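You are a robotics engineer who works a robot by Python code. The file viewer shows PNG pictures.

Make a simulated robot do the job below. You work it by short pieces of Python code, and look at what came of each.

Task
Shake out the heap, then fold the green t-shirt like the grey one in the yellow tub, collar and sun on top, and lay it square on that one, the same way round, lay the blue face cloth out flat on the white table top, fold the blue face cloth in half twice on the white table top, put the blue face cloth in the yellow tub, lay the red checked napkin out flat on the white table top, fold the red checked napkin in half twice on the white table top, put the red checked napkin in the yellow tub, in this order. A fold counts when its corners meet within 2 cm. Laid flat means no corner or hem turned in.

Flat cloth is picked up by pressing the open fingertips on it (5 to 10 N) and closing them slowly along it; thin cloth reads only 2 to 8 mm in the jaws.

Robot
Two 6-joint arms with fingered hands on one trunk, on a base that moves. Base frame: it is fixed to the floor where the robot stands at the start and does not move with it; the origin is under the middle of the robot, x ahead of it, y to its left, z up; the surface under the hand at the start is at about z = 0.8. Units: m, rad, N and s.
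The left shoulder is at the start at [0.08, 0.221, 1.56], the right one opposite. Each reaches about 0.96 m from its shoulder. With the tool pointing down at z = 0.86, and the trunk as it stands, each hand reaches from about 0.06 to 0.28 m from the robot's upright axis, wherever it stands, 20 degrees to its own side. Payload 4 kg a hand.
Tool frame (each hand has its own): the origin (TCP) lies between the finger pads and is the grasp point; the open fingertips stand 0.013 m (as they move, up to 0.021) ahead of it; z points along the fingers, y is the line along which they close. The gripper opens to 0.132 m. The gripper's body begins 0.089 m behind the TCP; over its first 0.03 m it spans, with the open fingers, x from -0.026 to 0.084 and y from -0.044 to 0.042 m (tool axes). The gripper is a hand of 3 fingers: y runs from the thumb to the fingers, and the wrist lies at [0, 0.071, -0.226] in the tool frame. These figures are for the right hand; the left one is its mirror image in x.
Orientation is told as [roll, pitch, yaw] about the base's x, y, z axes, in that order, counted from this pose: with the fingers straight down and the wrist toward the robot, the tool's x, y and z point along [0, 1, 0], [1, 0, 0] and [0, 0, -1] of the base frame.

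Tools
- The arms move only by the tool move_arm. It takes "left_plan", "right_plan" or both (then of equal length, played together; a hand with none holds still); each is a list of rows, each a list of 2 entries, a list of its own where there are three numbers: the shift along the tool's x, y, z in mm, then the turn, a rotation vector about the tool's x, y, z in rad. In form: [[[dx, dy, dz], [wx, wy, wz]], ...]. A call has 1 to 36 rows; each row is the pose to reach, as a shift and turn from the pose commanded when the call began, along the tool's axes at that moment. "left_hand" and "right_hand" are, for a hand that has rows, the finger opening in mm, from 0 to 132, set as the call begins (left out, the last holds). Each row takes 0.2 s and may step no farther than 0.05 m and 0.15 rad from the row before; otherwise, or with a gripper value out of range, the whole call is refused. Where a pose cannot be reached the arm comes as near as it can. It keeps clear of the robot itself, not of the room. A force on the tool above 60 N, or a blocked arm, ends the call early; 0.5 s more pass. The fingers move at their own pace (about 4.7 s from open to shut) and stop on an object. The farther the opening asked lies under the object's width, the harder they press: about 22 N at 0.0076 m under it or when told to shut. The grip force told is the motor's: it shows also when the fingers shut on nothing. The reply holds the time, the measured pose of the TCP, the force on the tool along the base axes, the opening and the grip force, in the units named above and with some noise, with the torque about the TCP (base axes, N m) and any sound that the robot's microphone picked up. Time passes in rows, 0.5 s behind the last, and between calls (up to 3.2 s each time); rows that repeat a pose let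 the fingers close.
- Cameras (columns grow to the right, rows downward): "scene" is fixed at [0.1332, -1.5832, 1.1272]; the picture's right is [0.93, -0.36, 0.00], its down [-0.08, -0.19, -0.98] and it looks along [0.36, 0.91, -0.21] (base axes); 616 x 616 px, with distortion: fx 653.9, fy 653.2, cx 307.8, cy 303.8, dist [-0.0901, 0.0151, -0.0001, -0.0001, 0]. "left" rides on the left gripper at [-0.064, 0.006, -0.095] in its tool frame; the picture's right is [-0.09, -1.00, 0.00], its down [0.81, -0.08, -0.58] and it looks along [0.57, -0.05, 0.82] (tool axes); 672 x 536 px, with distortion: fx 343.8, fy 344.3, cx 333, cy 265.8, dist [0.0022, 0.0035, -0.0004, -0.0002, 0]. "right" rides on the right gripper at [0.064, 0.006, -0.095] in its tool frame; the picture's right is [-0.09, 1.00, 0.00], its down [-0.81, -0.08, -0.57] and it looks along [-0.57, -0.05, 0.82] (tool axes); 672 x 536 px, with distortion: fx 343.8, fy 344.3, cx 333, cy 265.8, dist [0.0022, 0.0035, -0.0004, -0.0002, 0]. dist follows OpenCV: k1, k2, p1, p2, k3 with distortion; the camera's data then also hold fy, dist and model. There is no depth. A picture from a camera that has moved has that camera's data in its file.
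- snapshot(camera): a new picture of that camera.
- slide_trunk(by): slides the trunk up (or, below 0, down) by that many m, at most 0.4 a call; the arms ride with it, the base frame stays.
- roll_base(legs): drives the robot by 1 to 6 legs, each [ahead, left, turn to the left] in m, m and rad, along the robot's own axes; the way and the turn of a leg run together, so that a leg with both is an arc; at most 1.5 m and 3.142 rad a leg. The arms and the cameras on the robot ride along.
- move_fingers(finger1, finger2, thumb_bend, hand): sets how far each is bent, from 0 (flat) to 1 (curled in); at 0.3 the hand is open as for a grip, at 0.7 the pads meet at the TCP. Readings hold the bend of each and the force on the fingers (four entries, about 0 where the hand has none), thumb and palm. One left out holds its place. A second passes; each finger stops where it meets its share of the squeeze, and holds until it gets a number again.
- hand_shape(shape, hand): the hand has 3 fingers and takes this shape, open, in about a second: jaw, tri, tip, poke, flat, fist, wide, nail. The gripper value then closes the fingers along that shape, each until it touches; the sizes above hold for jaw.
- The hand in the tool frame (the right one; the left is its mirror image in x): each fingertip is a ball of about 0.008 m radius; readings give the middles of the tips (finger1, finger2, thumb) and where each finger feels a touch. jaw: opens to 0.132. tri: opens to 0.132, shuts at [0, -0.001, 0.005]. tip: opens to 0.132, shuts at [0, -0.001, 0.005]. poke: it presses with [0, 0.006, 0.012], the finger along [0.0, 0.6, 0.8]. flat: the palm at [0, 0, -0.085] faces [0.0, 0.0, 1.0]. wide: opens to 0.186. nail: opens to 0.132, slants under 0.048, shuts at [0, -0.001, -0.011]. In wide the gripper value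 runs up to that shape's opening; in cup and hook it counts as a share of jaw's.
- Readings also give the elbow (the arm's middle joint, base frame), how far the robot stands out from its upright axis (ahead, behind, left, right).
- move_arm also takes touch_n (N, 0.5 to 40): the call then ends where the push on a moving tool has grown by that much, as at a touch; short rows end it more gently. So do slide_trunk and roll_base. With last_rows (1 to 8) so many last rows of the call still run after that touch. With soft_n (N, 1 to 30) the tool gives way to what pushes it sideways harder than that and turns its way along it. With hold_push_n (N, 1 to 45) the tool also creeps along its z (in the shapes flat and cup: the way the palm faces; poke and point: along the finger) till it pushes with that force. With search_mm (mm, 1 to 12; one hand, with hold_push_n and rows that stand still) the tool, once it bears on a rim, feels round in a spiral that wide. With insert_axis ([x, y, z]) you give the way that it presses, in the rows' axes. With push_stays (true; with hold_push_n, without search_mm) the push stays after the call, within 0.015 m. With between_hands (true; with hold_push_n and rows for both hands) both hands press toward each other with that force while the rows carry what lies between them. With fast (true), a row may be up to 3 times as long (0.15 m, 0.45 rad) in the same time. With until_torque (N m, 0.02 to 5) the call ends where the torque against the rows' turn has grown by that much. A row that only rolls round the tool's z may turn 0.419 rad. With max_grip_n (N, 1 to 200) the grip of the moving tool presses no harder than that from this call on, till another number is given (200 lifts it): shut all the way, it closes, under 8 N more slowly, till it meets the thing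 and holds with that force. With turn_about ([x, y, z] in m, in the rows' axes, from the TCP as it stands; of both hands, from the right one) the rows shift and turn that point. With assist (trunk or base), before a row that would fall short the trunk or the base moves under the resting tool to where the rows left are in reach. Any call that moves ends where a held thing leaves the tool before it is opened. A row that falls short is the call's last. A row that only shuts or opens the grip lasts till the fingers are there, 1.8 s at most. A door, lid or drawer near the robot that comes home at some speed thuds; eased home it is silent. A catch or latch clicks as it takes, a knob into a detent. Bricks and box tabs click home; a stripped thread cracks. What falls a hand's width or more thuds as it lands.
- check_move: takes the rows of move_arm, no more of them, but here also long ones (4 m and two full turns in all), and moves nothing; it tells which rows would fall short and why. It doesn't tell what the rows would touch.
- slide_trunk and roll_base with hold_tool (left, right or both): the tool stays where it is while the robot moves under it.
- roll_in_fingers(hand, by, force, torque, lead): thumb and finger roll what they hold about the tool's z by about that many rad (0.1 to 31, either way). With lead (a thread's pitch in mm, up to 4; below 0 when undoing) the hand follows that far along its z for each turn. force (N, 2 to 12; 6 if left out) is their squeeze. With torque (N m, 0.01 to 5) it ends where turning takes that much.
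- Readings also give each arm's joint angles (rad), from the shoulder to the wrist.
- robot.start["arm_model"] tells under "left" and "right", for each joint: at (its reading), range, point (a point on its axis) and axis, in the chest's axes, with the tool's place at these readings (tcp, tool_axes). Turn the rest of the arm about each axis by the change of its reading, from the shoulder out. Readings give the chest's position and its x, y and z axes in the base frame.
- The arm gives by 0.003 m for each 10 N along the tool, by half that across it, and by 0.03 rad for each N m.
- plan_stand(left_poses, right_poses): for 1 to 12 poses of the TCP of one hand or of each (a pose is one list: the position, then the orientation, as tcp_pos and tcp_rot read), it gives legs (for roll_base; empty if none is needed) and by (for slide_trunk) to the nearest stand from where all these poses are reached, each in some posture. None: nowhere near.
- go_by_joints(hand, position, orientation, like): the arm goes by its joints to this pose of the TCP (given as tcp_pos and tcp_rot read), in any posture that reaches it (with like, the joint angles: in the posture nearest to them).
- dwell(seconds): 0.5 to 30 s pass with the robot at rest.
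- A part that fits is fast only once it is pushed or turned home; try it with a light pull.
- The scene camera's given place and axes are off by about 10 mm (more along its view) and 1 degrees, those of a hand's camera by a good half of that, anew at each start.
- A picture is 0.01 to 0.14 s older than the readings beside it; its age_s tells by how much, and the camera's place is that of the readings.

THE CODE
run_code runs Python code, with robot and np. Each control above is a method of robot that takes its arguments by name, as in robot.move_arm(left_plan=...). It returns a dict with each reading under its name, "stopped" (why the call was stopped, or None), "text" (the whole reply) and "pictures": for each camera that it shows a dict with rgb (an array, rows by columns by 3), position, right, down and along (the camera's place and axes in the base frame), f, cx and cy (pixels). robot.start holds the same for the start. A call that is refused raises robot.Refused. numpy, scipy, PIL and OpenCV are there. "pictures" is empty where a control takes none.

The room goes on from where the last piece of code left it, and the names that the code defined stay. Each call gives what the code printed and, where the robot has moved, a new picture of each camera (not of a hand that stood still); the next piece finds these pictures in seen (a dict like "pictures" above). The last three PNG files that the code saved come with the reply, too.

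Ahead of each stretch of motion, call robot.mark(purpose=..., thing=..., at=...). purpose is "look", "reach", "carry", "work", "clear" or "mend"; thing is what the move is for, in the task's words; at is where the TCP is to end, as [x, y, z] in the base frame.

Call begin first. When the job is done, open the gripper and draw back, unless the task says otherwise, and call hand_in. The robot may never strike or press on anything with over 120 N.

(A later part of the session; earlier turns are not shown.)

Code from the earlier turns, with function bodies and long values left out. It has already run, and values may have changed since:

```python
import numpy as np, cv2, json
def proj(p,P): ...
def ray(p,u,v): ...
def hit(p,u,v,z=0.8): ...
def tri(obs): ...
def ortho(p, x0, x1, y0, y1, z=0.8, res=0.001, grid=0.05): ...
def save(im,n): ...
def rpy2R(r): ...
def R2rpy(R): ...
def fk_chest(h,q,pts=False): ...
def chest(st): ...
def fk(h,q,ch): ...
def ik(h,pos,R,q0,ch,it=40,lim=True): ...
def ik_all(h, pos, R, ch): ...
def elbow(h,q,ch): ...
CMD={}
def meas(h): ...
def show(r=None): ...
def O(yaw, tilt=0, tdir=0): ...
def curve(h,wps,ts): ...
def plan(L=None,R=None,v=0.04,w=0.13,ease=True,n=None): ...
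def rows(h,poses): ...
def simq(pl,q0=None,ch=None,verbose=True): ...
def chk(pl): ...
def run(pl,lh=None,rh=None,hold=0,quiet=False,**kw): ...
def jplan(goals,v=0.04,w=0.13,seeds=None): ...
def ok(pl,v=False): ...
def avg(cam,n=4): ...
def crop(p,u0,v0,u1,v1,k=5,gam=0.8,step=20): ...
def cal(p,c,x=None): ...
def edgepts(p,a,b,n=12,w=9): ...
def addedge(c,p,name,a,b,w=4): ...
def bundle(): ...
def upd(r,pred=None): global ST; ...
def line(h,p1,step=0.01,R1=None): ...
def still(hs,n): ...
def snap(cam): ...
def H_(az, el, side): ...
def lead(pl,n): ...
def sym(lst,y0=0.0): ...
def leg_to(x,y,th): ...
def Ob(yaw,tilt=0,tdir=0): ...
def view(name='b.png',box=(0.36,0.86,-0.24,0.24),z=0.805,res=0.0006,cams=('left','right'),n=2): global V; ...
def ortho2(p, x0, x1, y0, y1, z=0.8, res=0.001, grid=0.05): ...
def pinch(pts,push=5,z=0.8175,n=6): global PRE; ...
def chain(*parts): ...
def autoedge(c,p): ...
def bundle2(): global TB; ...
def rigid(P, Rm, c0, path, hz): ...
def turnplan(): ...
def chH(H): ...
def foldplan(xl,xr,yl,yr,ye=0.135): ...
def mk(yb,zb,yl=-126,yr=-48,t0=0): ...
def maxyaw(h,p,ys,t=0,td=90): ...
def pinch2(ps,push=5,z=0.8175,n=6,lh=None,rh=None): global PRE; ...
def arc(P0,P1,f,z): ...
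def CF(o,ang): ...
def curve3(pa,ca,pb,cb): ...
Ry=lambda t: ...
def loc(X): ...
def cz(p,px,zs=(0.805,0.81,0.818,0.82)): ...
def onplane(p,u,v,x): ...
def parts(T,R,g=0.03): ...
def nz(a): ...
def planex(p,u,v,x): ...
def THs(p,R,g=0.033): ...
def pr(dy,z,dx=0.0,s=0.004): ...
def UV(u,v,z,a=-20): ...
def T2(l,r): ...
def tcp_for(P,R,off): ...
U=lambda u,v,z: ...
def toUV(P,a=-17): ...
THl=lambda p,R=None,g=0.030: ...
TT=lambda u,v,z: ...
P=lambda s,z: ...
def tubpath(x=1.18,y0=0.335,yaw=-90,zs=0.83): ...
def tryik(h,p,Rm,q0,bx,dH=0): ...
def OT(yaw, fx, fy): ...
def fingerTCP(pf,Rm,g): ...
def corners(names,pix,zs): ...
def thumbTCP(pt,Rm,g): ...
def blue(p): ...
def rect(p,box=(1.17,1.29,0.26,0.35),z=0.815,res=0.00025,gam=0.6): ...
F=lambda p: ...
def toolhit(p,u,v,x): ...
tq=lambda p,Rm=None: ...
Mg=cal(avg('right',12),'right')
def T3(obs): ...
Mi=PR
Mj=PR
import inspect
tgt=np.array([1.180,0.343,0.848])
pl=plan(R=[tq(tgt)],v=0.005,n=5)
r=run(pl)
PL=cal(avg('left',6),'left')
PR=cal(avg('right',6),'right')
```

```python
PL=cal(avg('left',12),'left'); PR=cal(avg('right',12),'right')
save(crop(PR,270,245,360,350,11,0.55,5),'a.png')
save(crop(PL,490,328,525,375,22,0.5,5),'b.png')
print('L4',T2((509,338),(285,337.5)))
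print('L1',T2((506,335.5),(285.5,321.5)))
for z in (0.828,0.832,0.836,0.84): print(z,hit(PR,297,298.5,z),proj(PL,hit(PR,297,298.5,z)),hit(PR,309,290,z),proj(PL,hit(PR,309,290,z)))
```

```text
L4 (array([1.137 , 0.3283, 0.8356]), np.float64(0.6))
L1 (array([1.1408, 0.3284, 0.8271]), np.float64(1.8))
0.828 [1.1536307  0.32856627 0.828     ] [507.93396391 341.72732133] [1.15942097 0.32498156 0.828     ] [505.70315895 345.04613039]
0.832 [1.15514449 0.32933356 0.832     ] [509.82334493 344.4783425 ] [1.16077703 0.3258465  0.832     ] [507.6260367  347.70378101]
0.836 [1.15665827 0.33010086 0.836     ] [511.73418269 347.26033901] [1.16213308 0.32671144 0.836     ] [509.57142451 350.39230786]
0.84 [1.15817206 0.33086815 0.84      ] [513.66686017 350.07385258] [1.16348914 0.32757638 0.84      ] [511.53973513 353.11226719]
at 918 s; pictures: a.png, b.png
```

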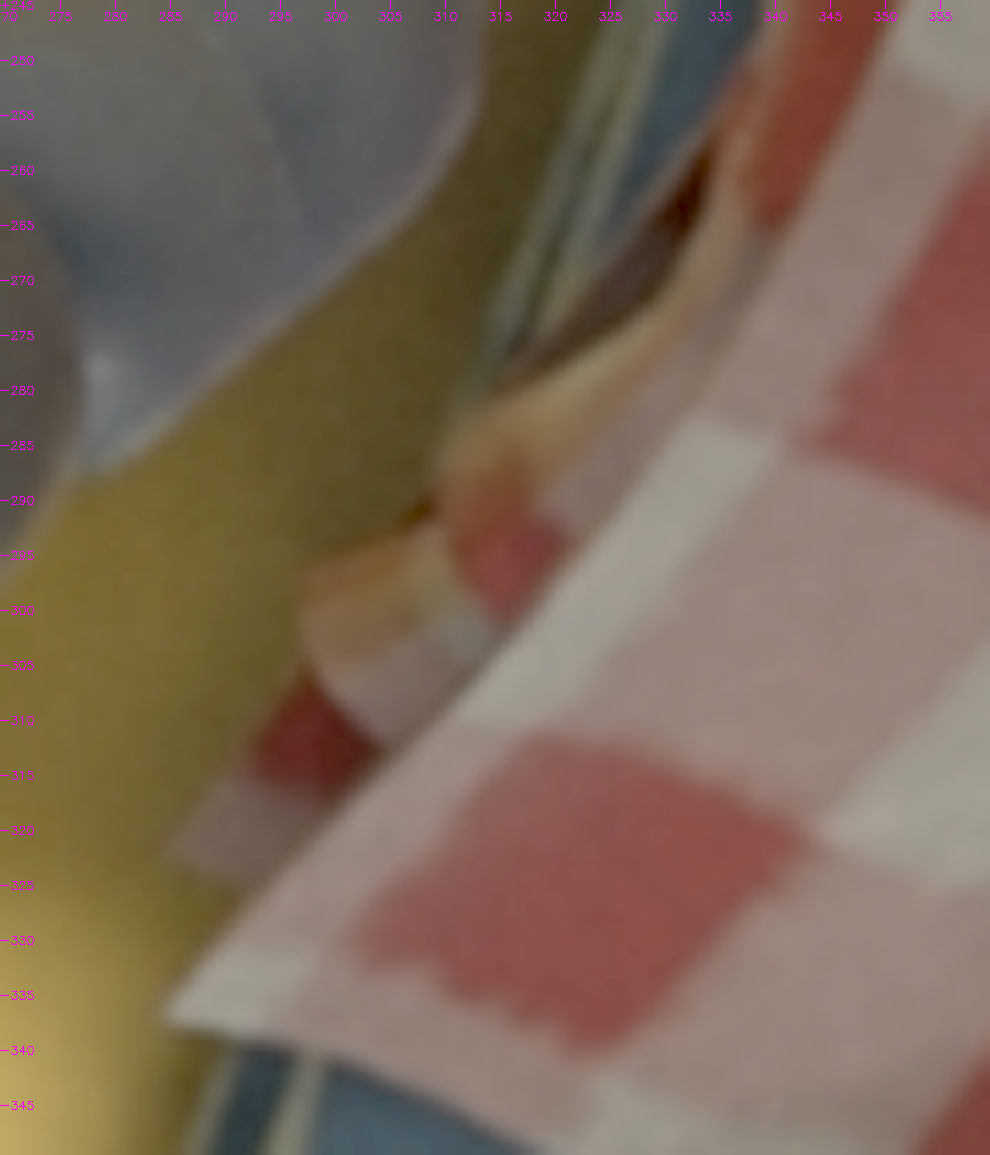

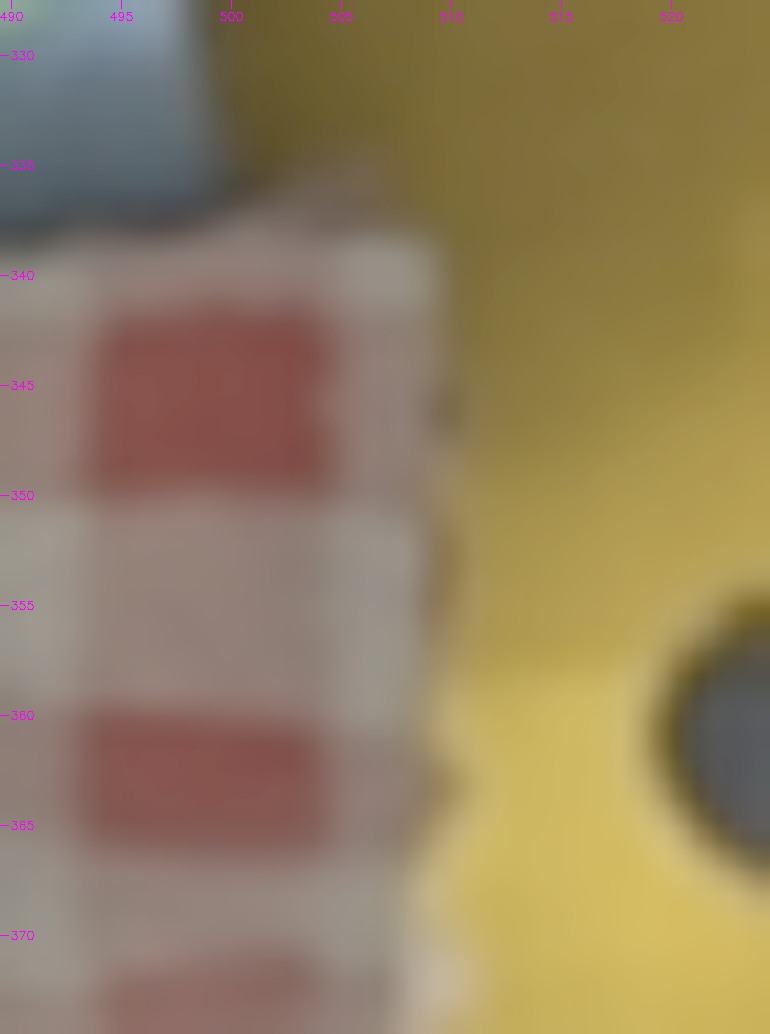

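```python
import linecache
ks=[k for k in linecache.cache if not k.startswith('/usr') and not k.endswith('.py')]
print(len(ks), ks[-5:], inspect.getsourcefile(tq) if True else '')
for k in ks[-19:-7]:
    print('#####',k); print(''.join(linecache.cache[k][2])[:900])
```

```text
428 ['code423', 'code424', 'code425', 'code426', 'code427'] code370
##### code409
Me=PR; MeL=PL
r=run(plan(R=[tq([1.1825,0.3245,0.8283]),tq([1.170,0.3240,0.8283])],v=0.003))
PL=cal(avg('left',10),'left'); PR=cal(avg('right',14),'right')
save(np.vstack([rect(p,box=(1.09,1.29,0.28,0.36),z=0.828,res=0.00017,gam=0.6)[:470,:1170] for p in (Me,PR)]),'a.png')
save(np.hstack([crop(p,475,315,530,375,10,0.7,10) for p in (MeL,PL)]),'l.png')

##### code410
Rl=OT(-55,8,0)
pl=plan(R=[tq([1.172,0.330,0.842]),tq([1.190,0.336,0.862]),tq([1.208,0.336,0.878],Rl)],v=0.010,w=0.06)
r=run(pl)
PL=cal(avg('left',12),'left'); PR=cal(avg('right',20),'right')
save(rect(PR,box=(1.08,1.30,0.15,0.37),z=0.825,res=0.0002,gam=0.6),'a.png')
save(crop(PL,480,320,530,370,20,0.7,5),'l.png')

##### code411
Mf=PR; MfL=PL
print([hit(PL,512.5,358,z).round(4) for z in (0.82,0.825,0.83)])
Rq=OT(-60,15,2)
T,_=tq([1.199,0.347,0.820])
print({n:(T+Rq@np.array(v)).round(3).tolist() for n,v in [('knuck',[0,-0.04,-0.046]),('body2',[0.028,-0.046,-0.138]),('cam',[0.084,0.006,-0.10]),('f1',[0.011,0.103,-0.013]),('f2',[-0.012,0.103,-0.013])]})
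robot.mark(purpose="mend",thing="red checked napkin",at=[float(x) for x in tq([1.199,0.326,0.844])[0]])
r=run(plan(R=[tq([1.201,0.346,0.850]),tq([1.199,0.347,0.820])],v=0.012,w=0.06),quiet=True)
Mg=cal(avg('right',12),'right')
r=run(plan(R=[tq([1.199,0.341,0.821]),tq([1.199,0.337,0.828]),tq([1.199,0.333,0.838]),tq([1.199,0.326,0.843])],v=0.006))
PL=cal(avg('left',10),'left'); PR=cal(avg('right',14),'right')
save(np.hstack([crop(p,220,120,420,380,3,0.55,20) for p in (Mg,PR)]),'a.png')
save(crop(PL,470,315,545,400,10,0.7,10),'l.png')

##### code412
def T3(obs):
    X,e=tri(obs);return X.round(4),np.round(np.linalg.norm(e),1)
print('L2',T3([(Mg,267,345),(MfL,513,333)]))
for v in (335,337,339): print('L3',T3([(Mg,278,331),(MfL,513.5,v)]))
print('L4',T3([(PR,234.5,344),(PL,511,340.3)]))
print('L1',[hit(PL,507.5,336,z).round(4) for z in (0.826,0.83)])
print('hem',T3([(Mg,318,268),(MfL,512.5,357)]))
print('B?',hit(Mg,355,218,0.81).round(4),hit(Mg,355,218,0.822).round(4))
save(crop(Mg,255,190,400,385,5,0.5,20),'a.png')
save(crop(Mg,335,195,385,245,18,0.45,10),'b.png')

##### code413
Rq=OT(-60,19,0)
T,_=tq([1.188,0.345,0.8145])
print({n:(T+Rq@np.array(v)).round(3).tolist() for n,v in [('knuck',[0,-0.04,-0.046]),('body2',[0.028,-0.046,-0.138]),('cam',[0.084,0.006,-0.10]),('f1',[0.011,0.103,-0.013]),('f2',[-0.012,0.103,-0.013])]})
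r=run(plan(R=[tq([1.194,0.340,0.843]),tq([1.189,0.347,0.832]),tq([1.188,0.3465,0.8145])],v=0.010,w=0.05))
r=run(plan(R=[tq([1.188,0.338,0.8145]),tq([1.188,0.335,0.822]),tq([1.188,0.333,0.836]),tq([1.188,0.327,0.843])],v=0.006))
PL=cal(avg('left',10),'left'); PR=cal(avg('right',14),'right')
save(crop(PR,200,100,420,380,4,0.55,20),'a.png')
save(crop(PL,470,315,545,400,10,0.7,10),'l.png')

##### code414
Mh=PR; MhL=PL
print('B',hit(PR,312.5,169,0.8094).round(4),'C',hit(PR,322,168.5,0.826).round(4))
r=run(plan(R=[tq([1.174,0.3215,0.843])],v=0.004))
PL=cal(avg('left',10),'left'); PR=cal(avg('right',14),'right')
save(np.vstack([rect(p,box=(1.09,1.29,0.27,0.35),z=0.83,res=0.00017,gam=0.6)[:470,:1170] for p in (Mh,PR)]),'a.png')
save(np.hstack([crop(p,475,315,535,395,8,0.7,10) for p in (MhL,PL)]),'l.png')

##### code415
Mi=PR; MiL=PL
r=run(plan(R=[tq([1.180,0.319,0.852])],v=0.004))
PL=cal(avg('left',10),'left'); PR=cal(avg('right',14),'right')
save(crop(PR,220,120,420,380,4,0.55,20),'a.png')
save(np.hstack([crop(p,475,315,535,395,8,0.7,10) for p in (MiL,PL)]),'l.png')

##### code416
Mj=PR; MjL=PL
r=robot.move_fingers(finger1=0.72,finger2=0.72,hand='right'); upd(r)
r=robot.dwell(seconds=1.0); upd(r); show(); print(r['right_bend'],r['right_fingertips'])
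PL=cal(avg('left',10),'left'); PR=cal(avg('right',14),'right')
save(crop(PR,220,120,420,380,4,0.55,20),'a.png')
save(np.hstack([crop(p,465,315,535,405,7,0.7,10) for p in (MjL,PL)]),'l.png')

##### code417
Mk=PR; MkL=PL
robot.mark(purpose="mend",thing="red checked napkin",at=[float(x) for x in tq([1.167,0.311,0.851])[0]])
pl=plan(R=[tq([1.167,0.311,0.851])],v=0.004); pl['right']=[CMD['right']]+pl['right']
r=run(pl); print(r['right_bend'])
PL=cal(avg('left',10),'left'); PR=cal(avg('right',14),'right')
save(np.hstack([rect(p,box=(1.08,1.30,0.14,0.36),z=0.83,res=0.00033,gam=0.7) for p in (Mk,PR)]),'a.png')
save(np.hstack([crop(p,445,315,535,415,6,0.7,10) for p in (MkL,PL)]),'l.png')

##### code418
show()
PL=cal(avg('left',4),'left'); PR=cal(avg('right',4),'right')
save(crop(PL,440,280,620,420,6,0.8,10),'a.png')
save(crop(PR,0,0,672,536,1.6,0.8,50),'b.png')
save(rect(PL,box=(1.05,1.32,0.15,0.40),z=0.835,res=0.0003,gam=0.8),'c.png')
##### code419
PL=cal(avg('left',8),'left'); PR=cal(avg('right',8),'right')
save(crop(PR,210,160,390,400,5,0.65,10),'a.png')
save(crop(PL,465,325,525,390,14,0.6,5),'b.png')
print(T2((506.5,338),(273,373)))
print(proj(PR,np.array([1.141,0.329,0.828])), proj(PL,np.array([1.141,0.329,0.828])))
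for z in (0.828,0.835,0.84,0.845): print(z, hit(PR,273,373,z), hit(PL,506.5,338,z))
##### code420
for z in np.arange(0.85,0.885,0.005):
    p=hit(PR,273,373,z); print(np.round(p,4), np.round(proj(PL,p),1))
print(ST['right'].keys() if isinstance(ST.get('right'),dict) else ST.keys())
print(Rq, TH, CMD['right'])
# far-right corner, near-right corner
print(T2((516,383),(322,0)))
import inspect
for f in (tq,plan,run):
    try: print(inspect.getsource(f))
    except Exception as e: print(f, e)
at 918 s; pictures: none, as the robot has not moved
```

```python
Mn=PR; MnL=PL
save(np.hstack([crop(p,220,130,400,380,3,0.55,20) for p in (Mg,Mi)]),'a.png')
save(np.hstack([crop(p,220,130,400,380,3,0.55,20) for p in (Mj,Mn)]),'b.png')
save(crop(Mn,300,140,390,290,7,0.5,10),'c.png')
```

```text
at 918 s; pictures: a.png, b.png, c.png
```

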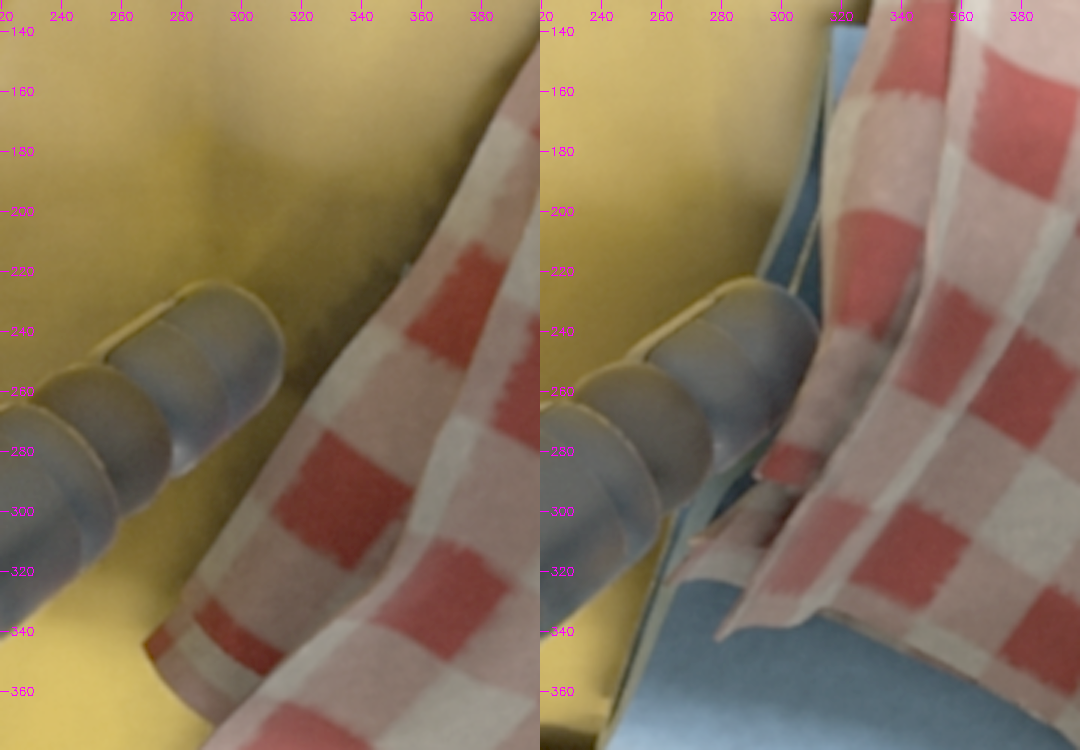

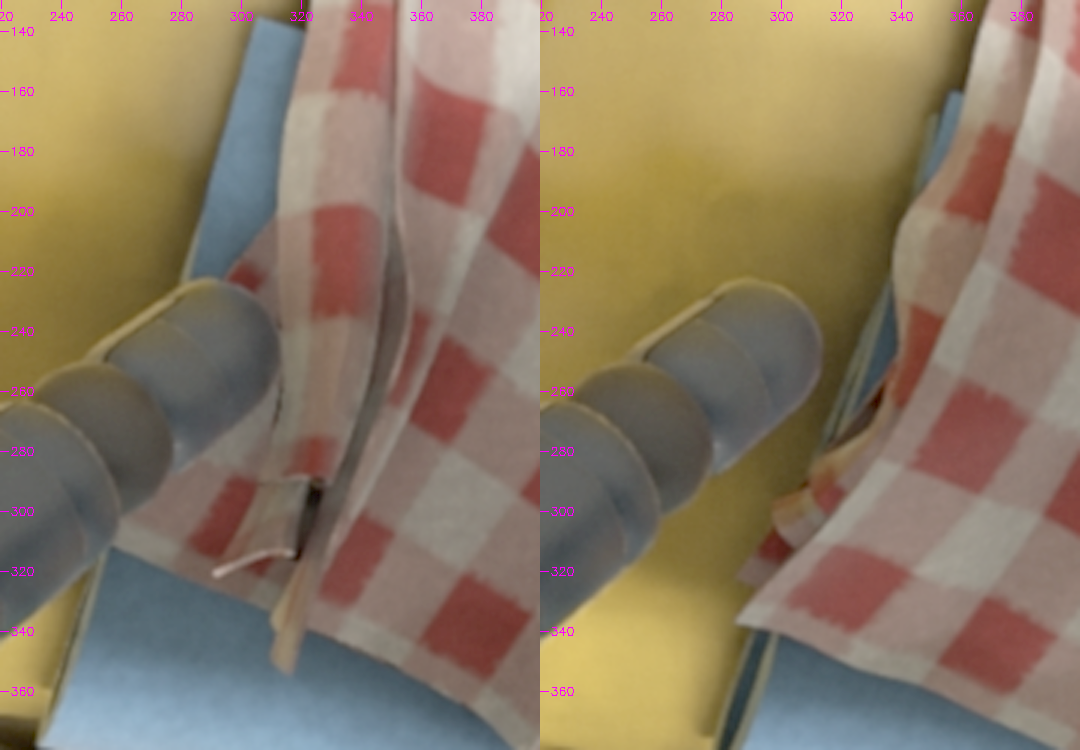

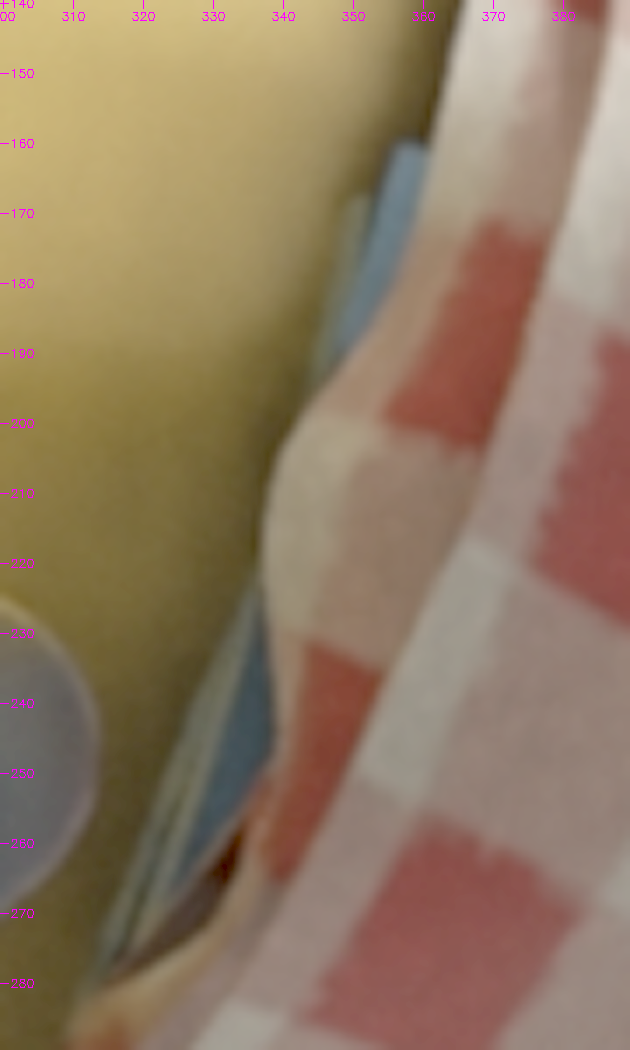

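```python
prs=[((505,341.5),(302,331)),((504.5,350),(317,311.5)),((493.5,350),(343,321.5)),((493.5,342),(324,340)),
((504.5,360.5),(343,284)),((504.5,366.5),(361,256)),((493,366),(383,268)),((493,360),(366,294)),
((504,371),(376,220)),((503,377),(386,187)),((494,377),(413,202)),((494,372),(401,235)),
((481,342.5),(353,350)),((481,349.5),(371,329)),((470.5,351),(392,341)),((470.5,344),(375,360)),
((481.5,358),(388,302)),((482,364),(403,276)),((472,366),(424,289)),((471.5,360),(411,314)),
((512,391),(423,33))]
for a,b in prs: print(a,b,T2(a,b))
for px in [(360,175),(345,197),(338,215),(339,245),(330,272),(312,283),(310,290),(297,298)]:
    print(px,[ (hit(PR,*px,z).round(4).tolist(),proj(PL,hit(PR,*px,z)).round(1).tolist()) for z in (0.828,0.834)])
save(crop(PR,340,10,470,200,5.5,0.55,10),'a.png')
save(rect(PR,box=(1.08,1.30,0.15,0.37),z=0.835,res=0.00022,gam=0.7),'b.png')
```

```text
(505, 341.5) (302, 331) (array([1.1424, 0.3225, 0.8354]), np.float64(1.1))
(504.5, 350) (317, 311.5) (array([1.1551, 0.3199, 0.8387]), np.float64(0.7))
(493.5, 350) (343, 321.5) (array([1.1533, 0.3063, 0.8358]), np.float64(0.2))
(493.5, 342) (324, 340) (array([1.1404, 0.3094, 0.8329]), np.float64(1.3))
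(504.5, 360.5) (343, 284) (array([1.1718, 0.3161, 0.8429]), np.float64(0.3))
(504.5, 366.5) (361, 256) (array([1.1854, 0.3144, 0.8428]), np.float64(1.4))
(493, 366) (383, 268) (array([1.1836, 0.301 , 0.8387]), np.float64(0.7))
(493, 360) (366, 294) (array([1.1701, 0.3028, 0.8388]), np.float64(1.2))
(504, 371) (376, 220) (array([1.2009, 0.3137, 0.839 ]), np.float64(1.0))
(503, 377) (386, 187) (array([1.2152, 0.313 , 0.8374]), np.float64(4.6))
(494, 377) (413, 202) (array([1.2139, 0.3001, 0.8356]), np.float64(1.7))
(494, 372) (401, 235) (array([1.1993, 0.3004, 0.838 ]), np.float64(0.5))
(481, 342.5) (353, 350) (array([1.1387, 0.2934, 0.8302]), np.float64(0.1))
(481, 349.5) (371, 329) (array([1.1523, 0.2907, 0.8312]), np.float64(0.9))
(470.5, 351) (392, 341) (array([1.1499, 0.2771, 0.8309]), np.float64(0.4))
(470.5, 344) (375, 360) (array([1.1369, 0.2798, 0.8296]), np.float64(0.8))
(481.5, 358) (388, 302) (array([1.1683, 0.2891, 0.8327]), np.float64(0.4))
(482, 364) (403, 276) (array([1.1823, 0.288 , 0.8323]), np.float64(0.5))
(472, 366) (424, 289) (array([1.1804, 0.2745, 0.8325]), np.float64(2.6))
(471.5, 360) (411, 314) (array([1.1668, 0.2755, 0.8329]), np.float64(1.3))
(512, 391) (423, 33) (array([1.2729, 0.3234, 0.8271]), np.float64(1.0))
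(360, 175) [([1.215, 0.3245, 0.828], [509.4, 369.0]), ([1.2147, 0.3258, 0.834], [512.0, 372.1])]
(345, 197) [([1.2042, 0.3267, 0.828], [510.2, 364.2]), ([1.2044, 0.3279, 0.834], [512.8, 367.5])]
(338, 215) [([1.196, 0.3264, 0.828], [509.4, 360.9]), ([1.1965, 0.3276, 0.834], [512.1, 364.2])]
(339, 245) [([1.1839, 0.3206, 0.828], [504.4, 356.7]), ([1.185, 0.3221, 0.834], [507.2, 360.2])]
(330, 272) [([1.1709, 0.3194, 0.828], [502.5, 351.2]), ([1.1724, 0.3209, 0.834], [505.4, 354.9])]
(312, 283) [([1.1631, 0.325, 0.828], [506.0, 346.7]), ([1.1649, 0.3263, 0.834], [508.9, 350.6])]
(310, 290) [([1.1596, 0.3246, 0.828], [505.4, 345.2]), ([1.1616, 0.3259, 0.834], [508.3, 349.2])]
(297, 298) [([1.1539, 0.3287, 0.828], [508.0, 341.8]), ([1.1561, 0.3298, 0.834], [510.9, 346.0])]
at 918 s; pictures: a.png, b.png
```

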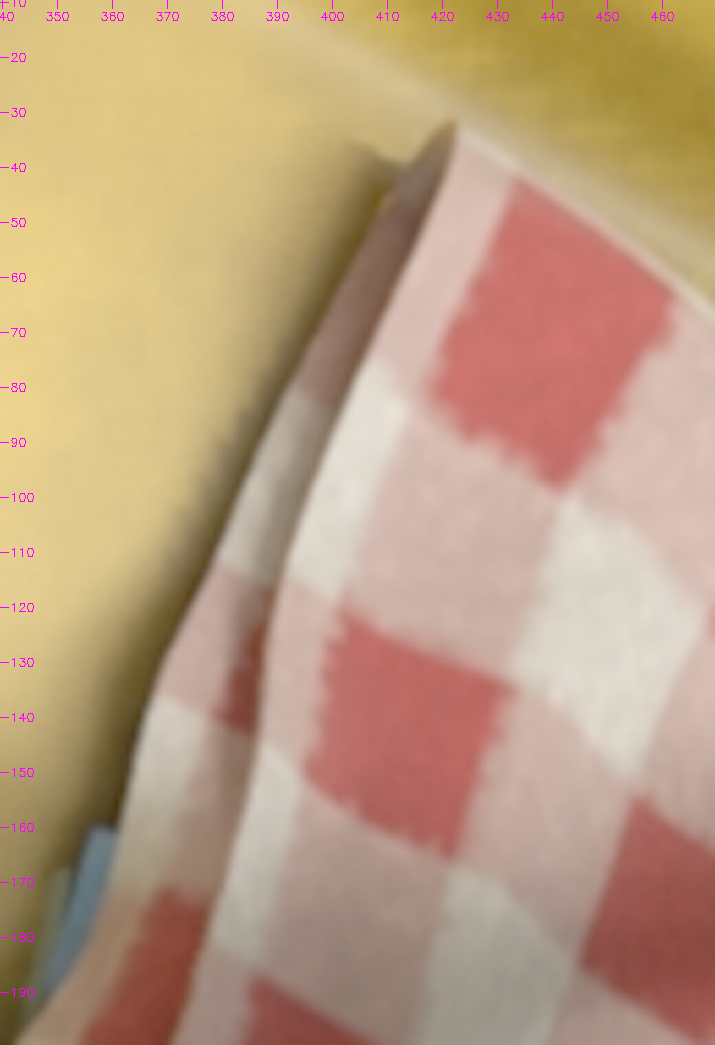

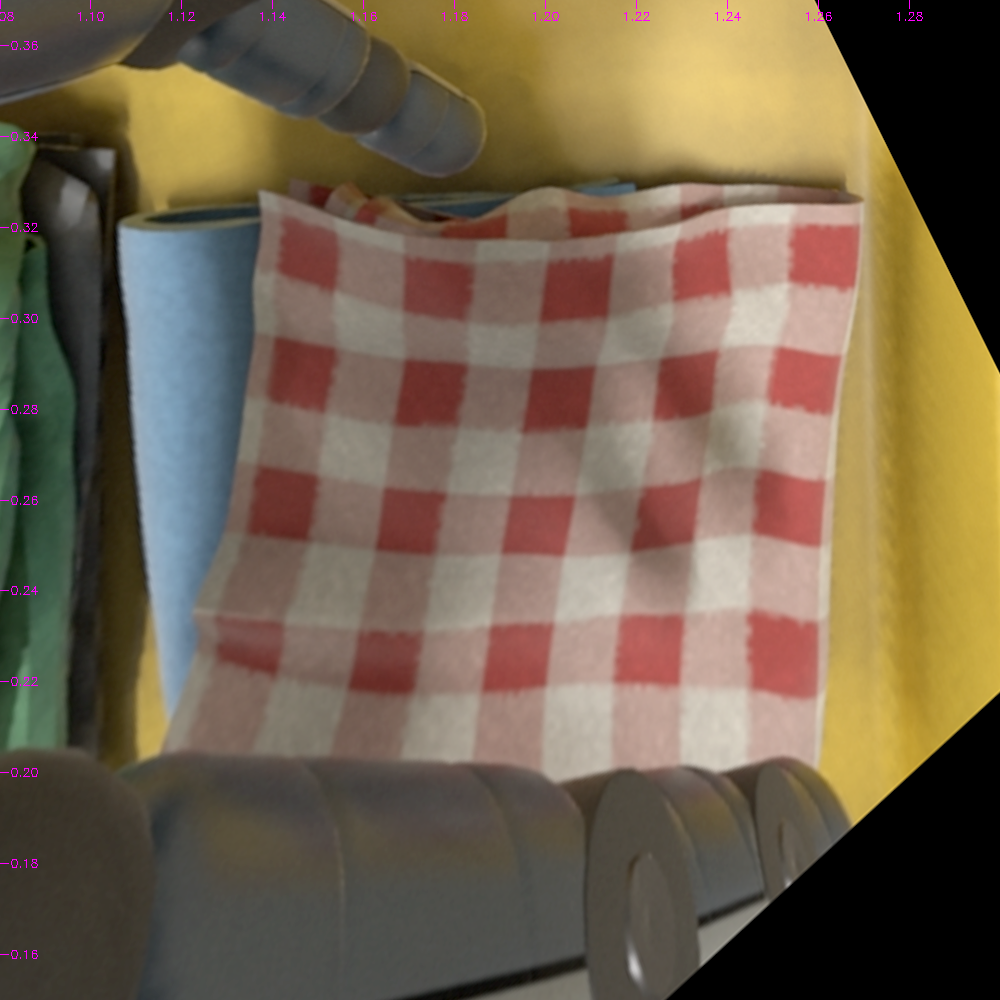

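```python
ks=[k for k in linecache.cache if k.startswith('code')]
hits=[k for k in ks if '0.8335' in ''.join(linecache.cache[k][2])]
print(hits)
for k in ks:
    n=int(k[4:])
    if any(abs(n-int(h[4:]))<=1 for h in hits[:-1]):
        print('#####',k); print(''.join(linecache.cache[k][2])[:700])
```

```text
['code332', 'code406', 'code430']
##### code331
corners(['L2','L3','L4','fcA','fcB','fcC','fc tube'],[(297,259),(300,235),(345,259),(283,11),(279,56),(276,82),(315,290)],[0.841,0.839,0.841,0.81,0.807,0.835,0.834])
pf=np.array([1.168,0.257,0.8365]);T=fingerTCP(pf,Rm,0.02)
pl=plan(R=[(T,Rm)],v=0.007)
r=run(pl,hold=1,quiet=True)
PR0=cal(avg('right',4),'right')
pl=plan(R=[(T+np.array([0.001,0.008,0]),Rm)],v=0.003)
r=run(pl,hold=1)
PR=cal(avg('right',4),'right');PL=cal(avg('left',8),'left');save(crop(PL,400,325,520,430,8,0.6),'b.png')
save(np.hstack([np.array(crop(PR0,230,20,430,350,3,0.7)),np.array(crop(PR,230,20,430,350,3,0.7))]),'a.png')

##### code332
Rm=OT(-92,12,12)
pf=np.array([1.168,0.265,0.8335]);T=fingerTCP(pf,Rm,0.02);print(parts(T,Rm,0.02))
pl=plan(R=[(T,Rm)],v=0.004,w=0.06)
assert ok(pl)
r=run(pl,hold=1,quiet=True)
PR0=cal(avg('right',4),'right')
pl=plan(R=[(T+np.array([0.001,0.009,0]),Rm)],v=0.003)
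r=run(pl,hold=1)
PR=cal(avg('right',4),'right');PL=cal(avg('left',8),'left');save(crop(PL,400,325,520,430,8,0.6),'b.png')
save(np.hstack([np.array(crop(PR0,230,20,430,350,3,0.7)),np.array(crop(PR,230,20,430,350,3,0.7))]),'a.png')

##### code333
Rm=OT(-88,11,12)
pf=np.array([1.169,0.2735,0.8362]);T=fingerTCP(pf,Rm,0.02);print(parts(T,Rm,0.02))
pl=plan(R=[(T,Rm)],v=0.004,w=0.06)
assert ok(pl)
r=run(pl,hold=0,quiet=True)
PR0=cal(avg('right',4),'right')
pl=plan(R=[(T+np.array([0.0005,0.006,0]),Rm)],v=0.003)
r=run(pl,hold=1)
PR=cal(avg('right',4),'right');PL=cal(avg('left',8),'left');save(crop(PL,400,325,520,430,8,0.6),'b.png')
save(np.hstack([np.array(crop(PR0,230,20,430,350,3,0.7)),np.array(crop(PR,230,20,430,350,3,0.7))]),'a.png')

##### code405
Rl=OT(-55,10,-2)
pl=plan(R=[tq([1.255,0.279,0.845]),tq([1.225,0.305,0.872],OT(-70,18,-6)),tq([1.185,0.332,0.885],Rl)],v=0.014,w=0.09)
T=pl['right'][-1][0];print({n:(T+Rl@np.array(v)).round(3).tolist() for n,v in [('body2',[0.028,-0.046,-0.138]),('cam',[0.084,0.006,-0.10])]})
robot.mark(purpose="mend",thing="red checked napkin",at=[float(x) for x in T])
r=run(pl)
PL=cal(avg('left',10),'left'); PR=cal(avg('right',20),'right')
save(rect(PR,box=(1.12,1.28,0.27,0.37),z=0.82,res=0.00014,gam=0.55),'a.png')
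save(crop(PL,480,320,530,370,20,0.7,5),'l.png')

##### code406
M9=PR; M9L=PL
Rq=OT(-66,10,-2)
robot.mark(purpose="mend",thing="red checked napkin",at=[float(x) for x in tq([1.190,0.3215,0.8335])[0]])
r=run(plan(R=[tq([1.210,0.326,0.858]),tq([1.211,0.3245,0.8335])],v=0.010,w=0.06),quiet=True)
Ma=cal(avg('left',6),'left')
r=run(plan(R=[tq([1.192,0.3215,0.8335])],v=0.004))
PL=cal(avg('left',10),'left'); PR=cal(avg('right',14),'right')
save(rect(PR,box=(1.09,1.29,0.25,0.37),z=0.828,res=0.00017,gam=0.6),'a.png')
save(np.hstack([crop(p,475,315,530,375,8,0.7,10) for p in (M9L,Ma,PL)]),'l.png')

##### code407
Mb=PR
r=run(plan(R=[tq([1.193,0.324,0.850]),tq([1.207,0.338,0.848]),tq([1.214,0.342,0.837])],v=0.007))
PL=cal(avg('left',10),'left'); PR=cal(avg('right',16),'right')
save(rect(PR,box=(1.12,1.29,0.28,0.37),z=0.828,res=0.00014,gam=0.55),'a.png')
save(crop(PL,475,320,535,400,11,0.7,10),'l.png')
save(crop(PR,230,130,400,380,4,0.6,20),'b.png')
at 918 s; pictures: none, as the robot has not moved
```

```python
Rq=OT(-60,15,0)
a=np.array([1.163,0.289,0.8338]); b=a+np.array([0.012,-0.007,0])
robot.mark(purpose="mend",thing="red checked napkin",at=[float(x) for x in tq(b)[0]])
pl=plan(R=[tq([1.174,0.332,0.860]),tq([1.164,0.300,0.856]),tq([1.163,0.290,0.845]),tq(a)],v=0.010,w=0.05)
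assert ok(pl,True)
r=run(pl,quiet=True)
Mo=cal(avg('right',6),'right'); MoL=cal(avg('left',6),'left')
r=run(plan(R=[tq(b)],v=0.003))
PL=cal(avg('left',10),'left'); PR=cal(avg('right',12),'right')
save(np.vstack([rect(p,box=(1.09,1.29,0.27,0.35),z=0.83,res=0.00017,gam=0.6)[:470,:1170] for p in (Mn,Mo,PR)]),'a.png')
save(np.hstack([crop(p,465,320,525,400,6,0.7,10) for p in (MnL,MoL,PL)]),'l.png')
```

```text
right 10 rows err 0.0002 0.000 elbow z 1.07 jump 0.06 qmin [ 0.17  0.51  0.    0.88  0.19 -1.14  2.3 ] qmax [ 0.18  0.69  0.    1.18  0.24 -1.01  2.33]
t 921.9 stopped: None base [0.8205, -0.4089, 1.567] H 1.3824
  left [0.7837, 0.2203, 1.0698] [-1.000e-01  2.000e-01 -1.182e+02] F [0.4, -0.2, -0.1] gap 0.1312 gf 0.1 [0.1, 0.0, 0.0, 0.0, 0.0, 0.1] q [-0.29  0.57  0.    1.77  0.13 -1.64  3.  ]
  right [1.1803, 0.2715, 0.8393] [ 13.1  -7.5 -60.6] F [-1.1, -1.0, 1.8] gap 0.1028 gf 0.0 [0.1, 0.0, 0.0, 0.1, 0.0, 0.0] q [ 0.2   0.48  0.    1.21  0.25 -1.13  2.29]
at 923 s; pictures: scene, right, a.png, l.png
```

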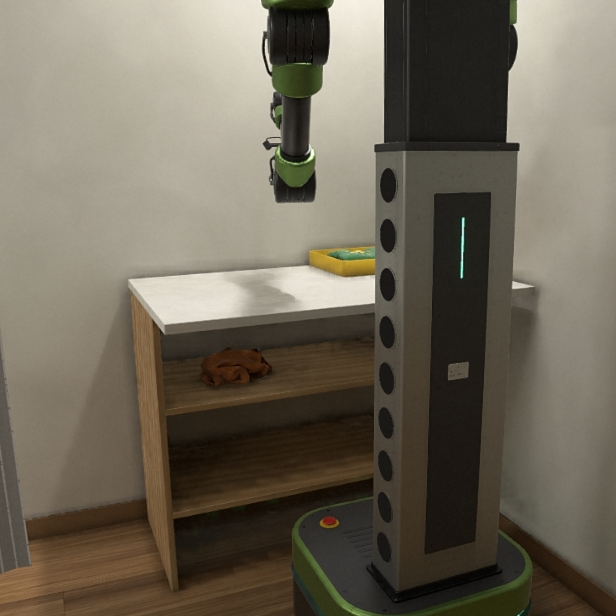

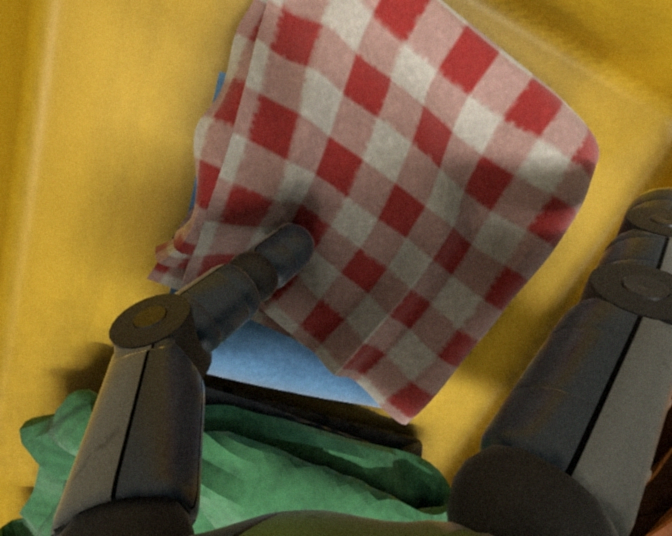

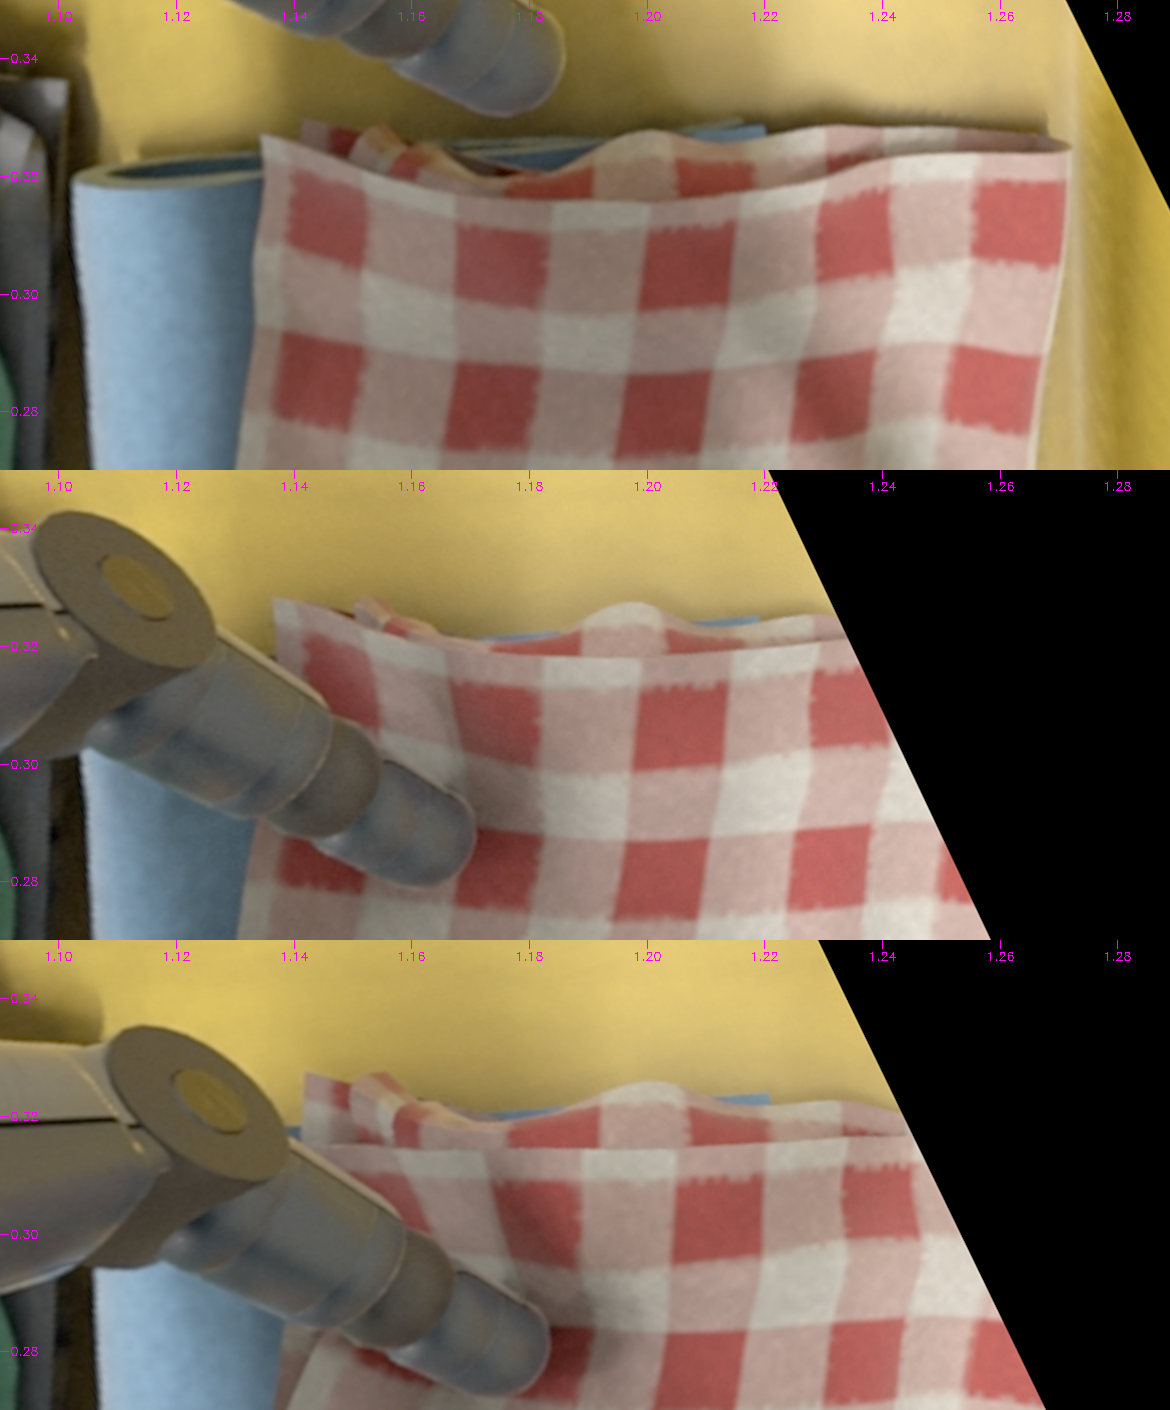

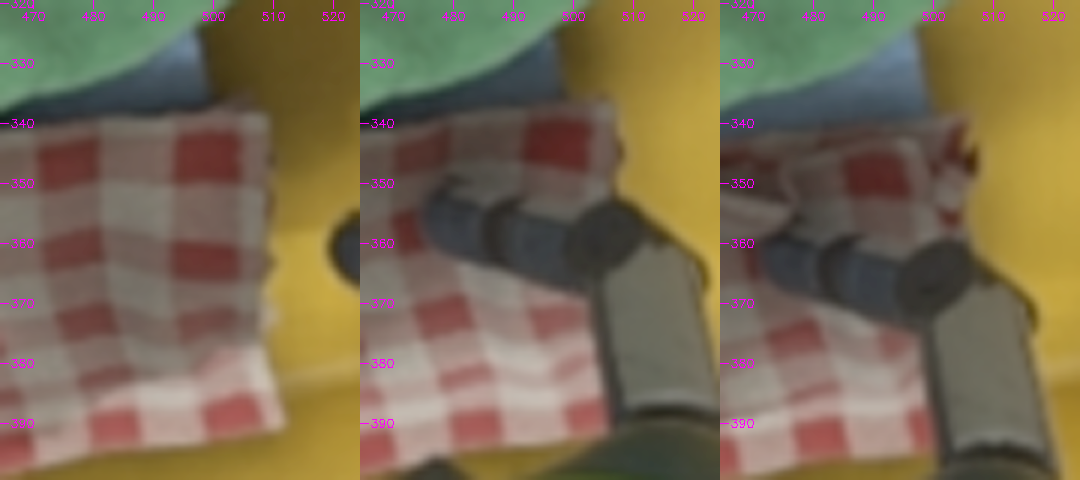

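```python
Mp=PR; MpL=PL
pl=plan(R=[tq([1.1755,0.283,0.848]),tq([1.184,0.310,0.862]),tq([1.192,0.334,0.858])],v=0.010,w=0.05)
assert ok(pl,True)
r=run(pl)
PL=cal(avg('left',12),'left'); PR=cal(avg('right',14),'right')
save(rect(PR,box=(1.09,1.29,0.17,0.35),z=0.83,res=0.00018,gam=0.65),'a.png')
save(crop(PR,250,230,370,380,7,0.55,10),'b.png')
save(crop(PL,480,328,525,375,20,0.55,5),'l.png')
```

```text
right 9 rows err 0.0002 0.000 elbow z 1.07 jump 0.06 qmin [ 0.2   0.49  0.    0.93  0.24 -1.16  2.26] qmax [ 0.21  0.68  0.    1.21  0.26 -1.06  2.3 ]
t 924.9 stopped: None base [0.8205, -0.4089, 1.567] H 1.3824
  left [0.7838, 0.2202, 1.0699] [-1.000e-01  3.000e-01 -1.182e+02] F [0.4, -0.2, -0.1] gap 0.1312 gf 0.0 [0.0, 0.0, 0.0, 0.0, 0.0, 0.0] q [-0.29  0.57  0.    1.77  0.13 -1.64  3.  ]
  right [1.1981, 0.3225, 0.8627] [ 13.   -7.5 -60.6] F [-0.7, -1.0, 1.0] gap 0.1028 gf 0.1 [0.1, 0.0, 0.0, 0.2, 0.0, 0.0] q [ 0.21  0.66  0.    0.97  0.26 -1.08  2.26]
at 925 s; pictures: scene, right, a.png, b.png, l.png
```

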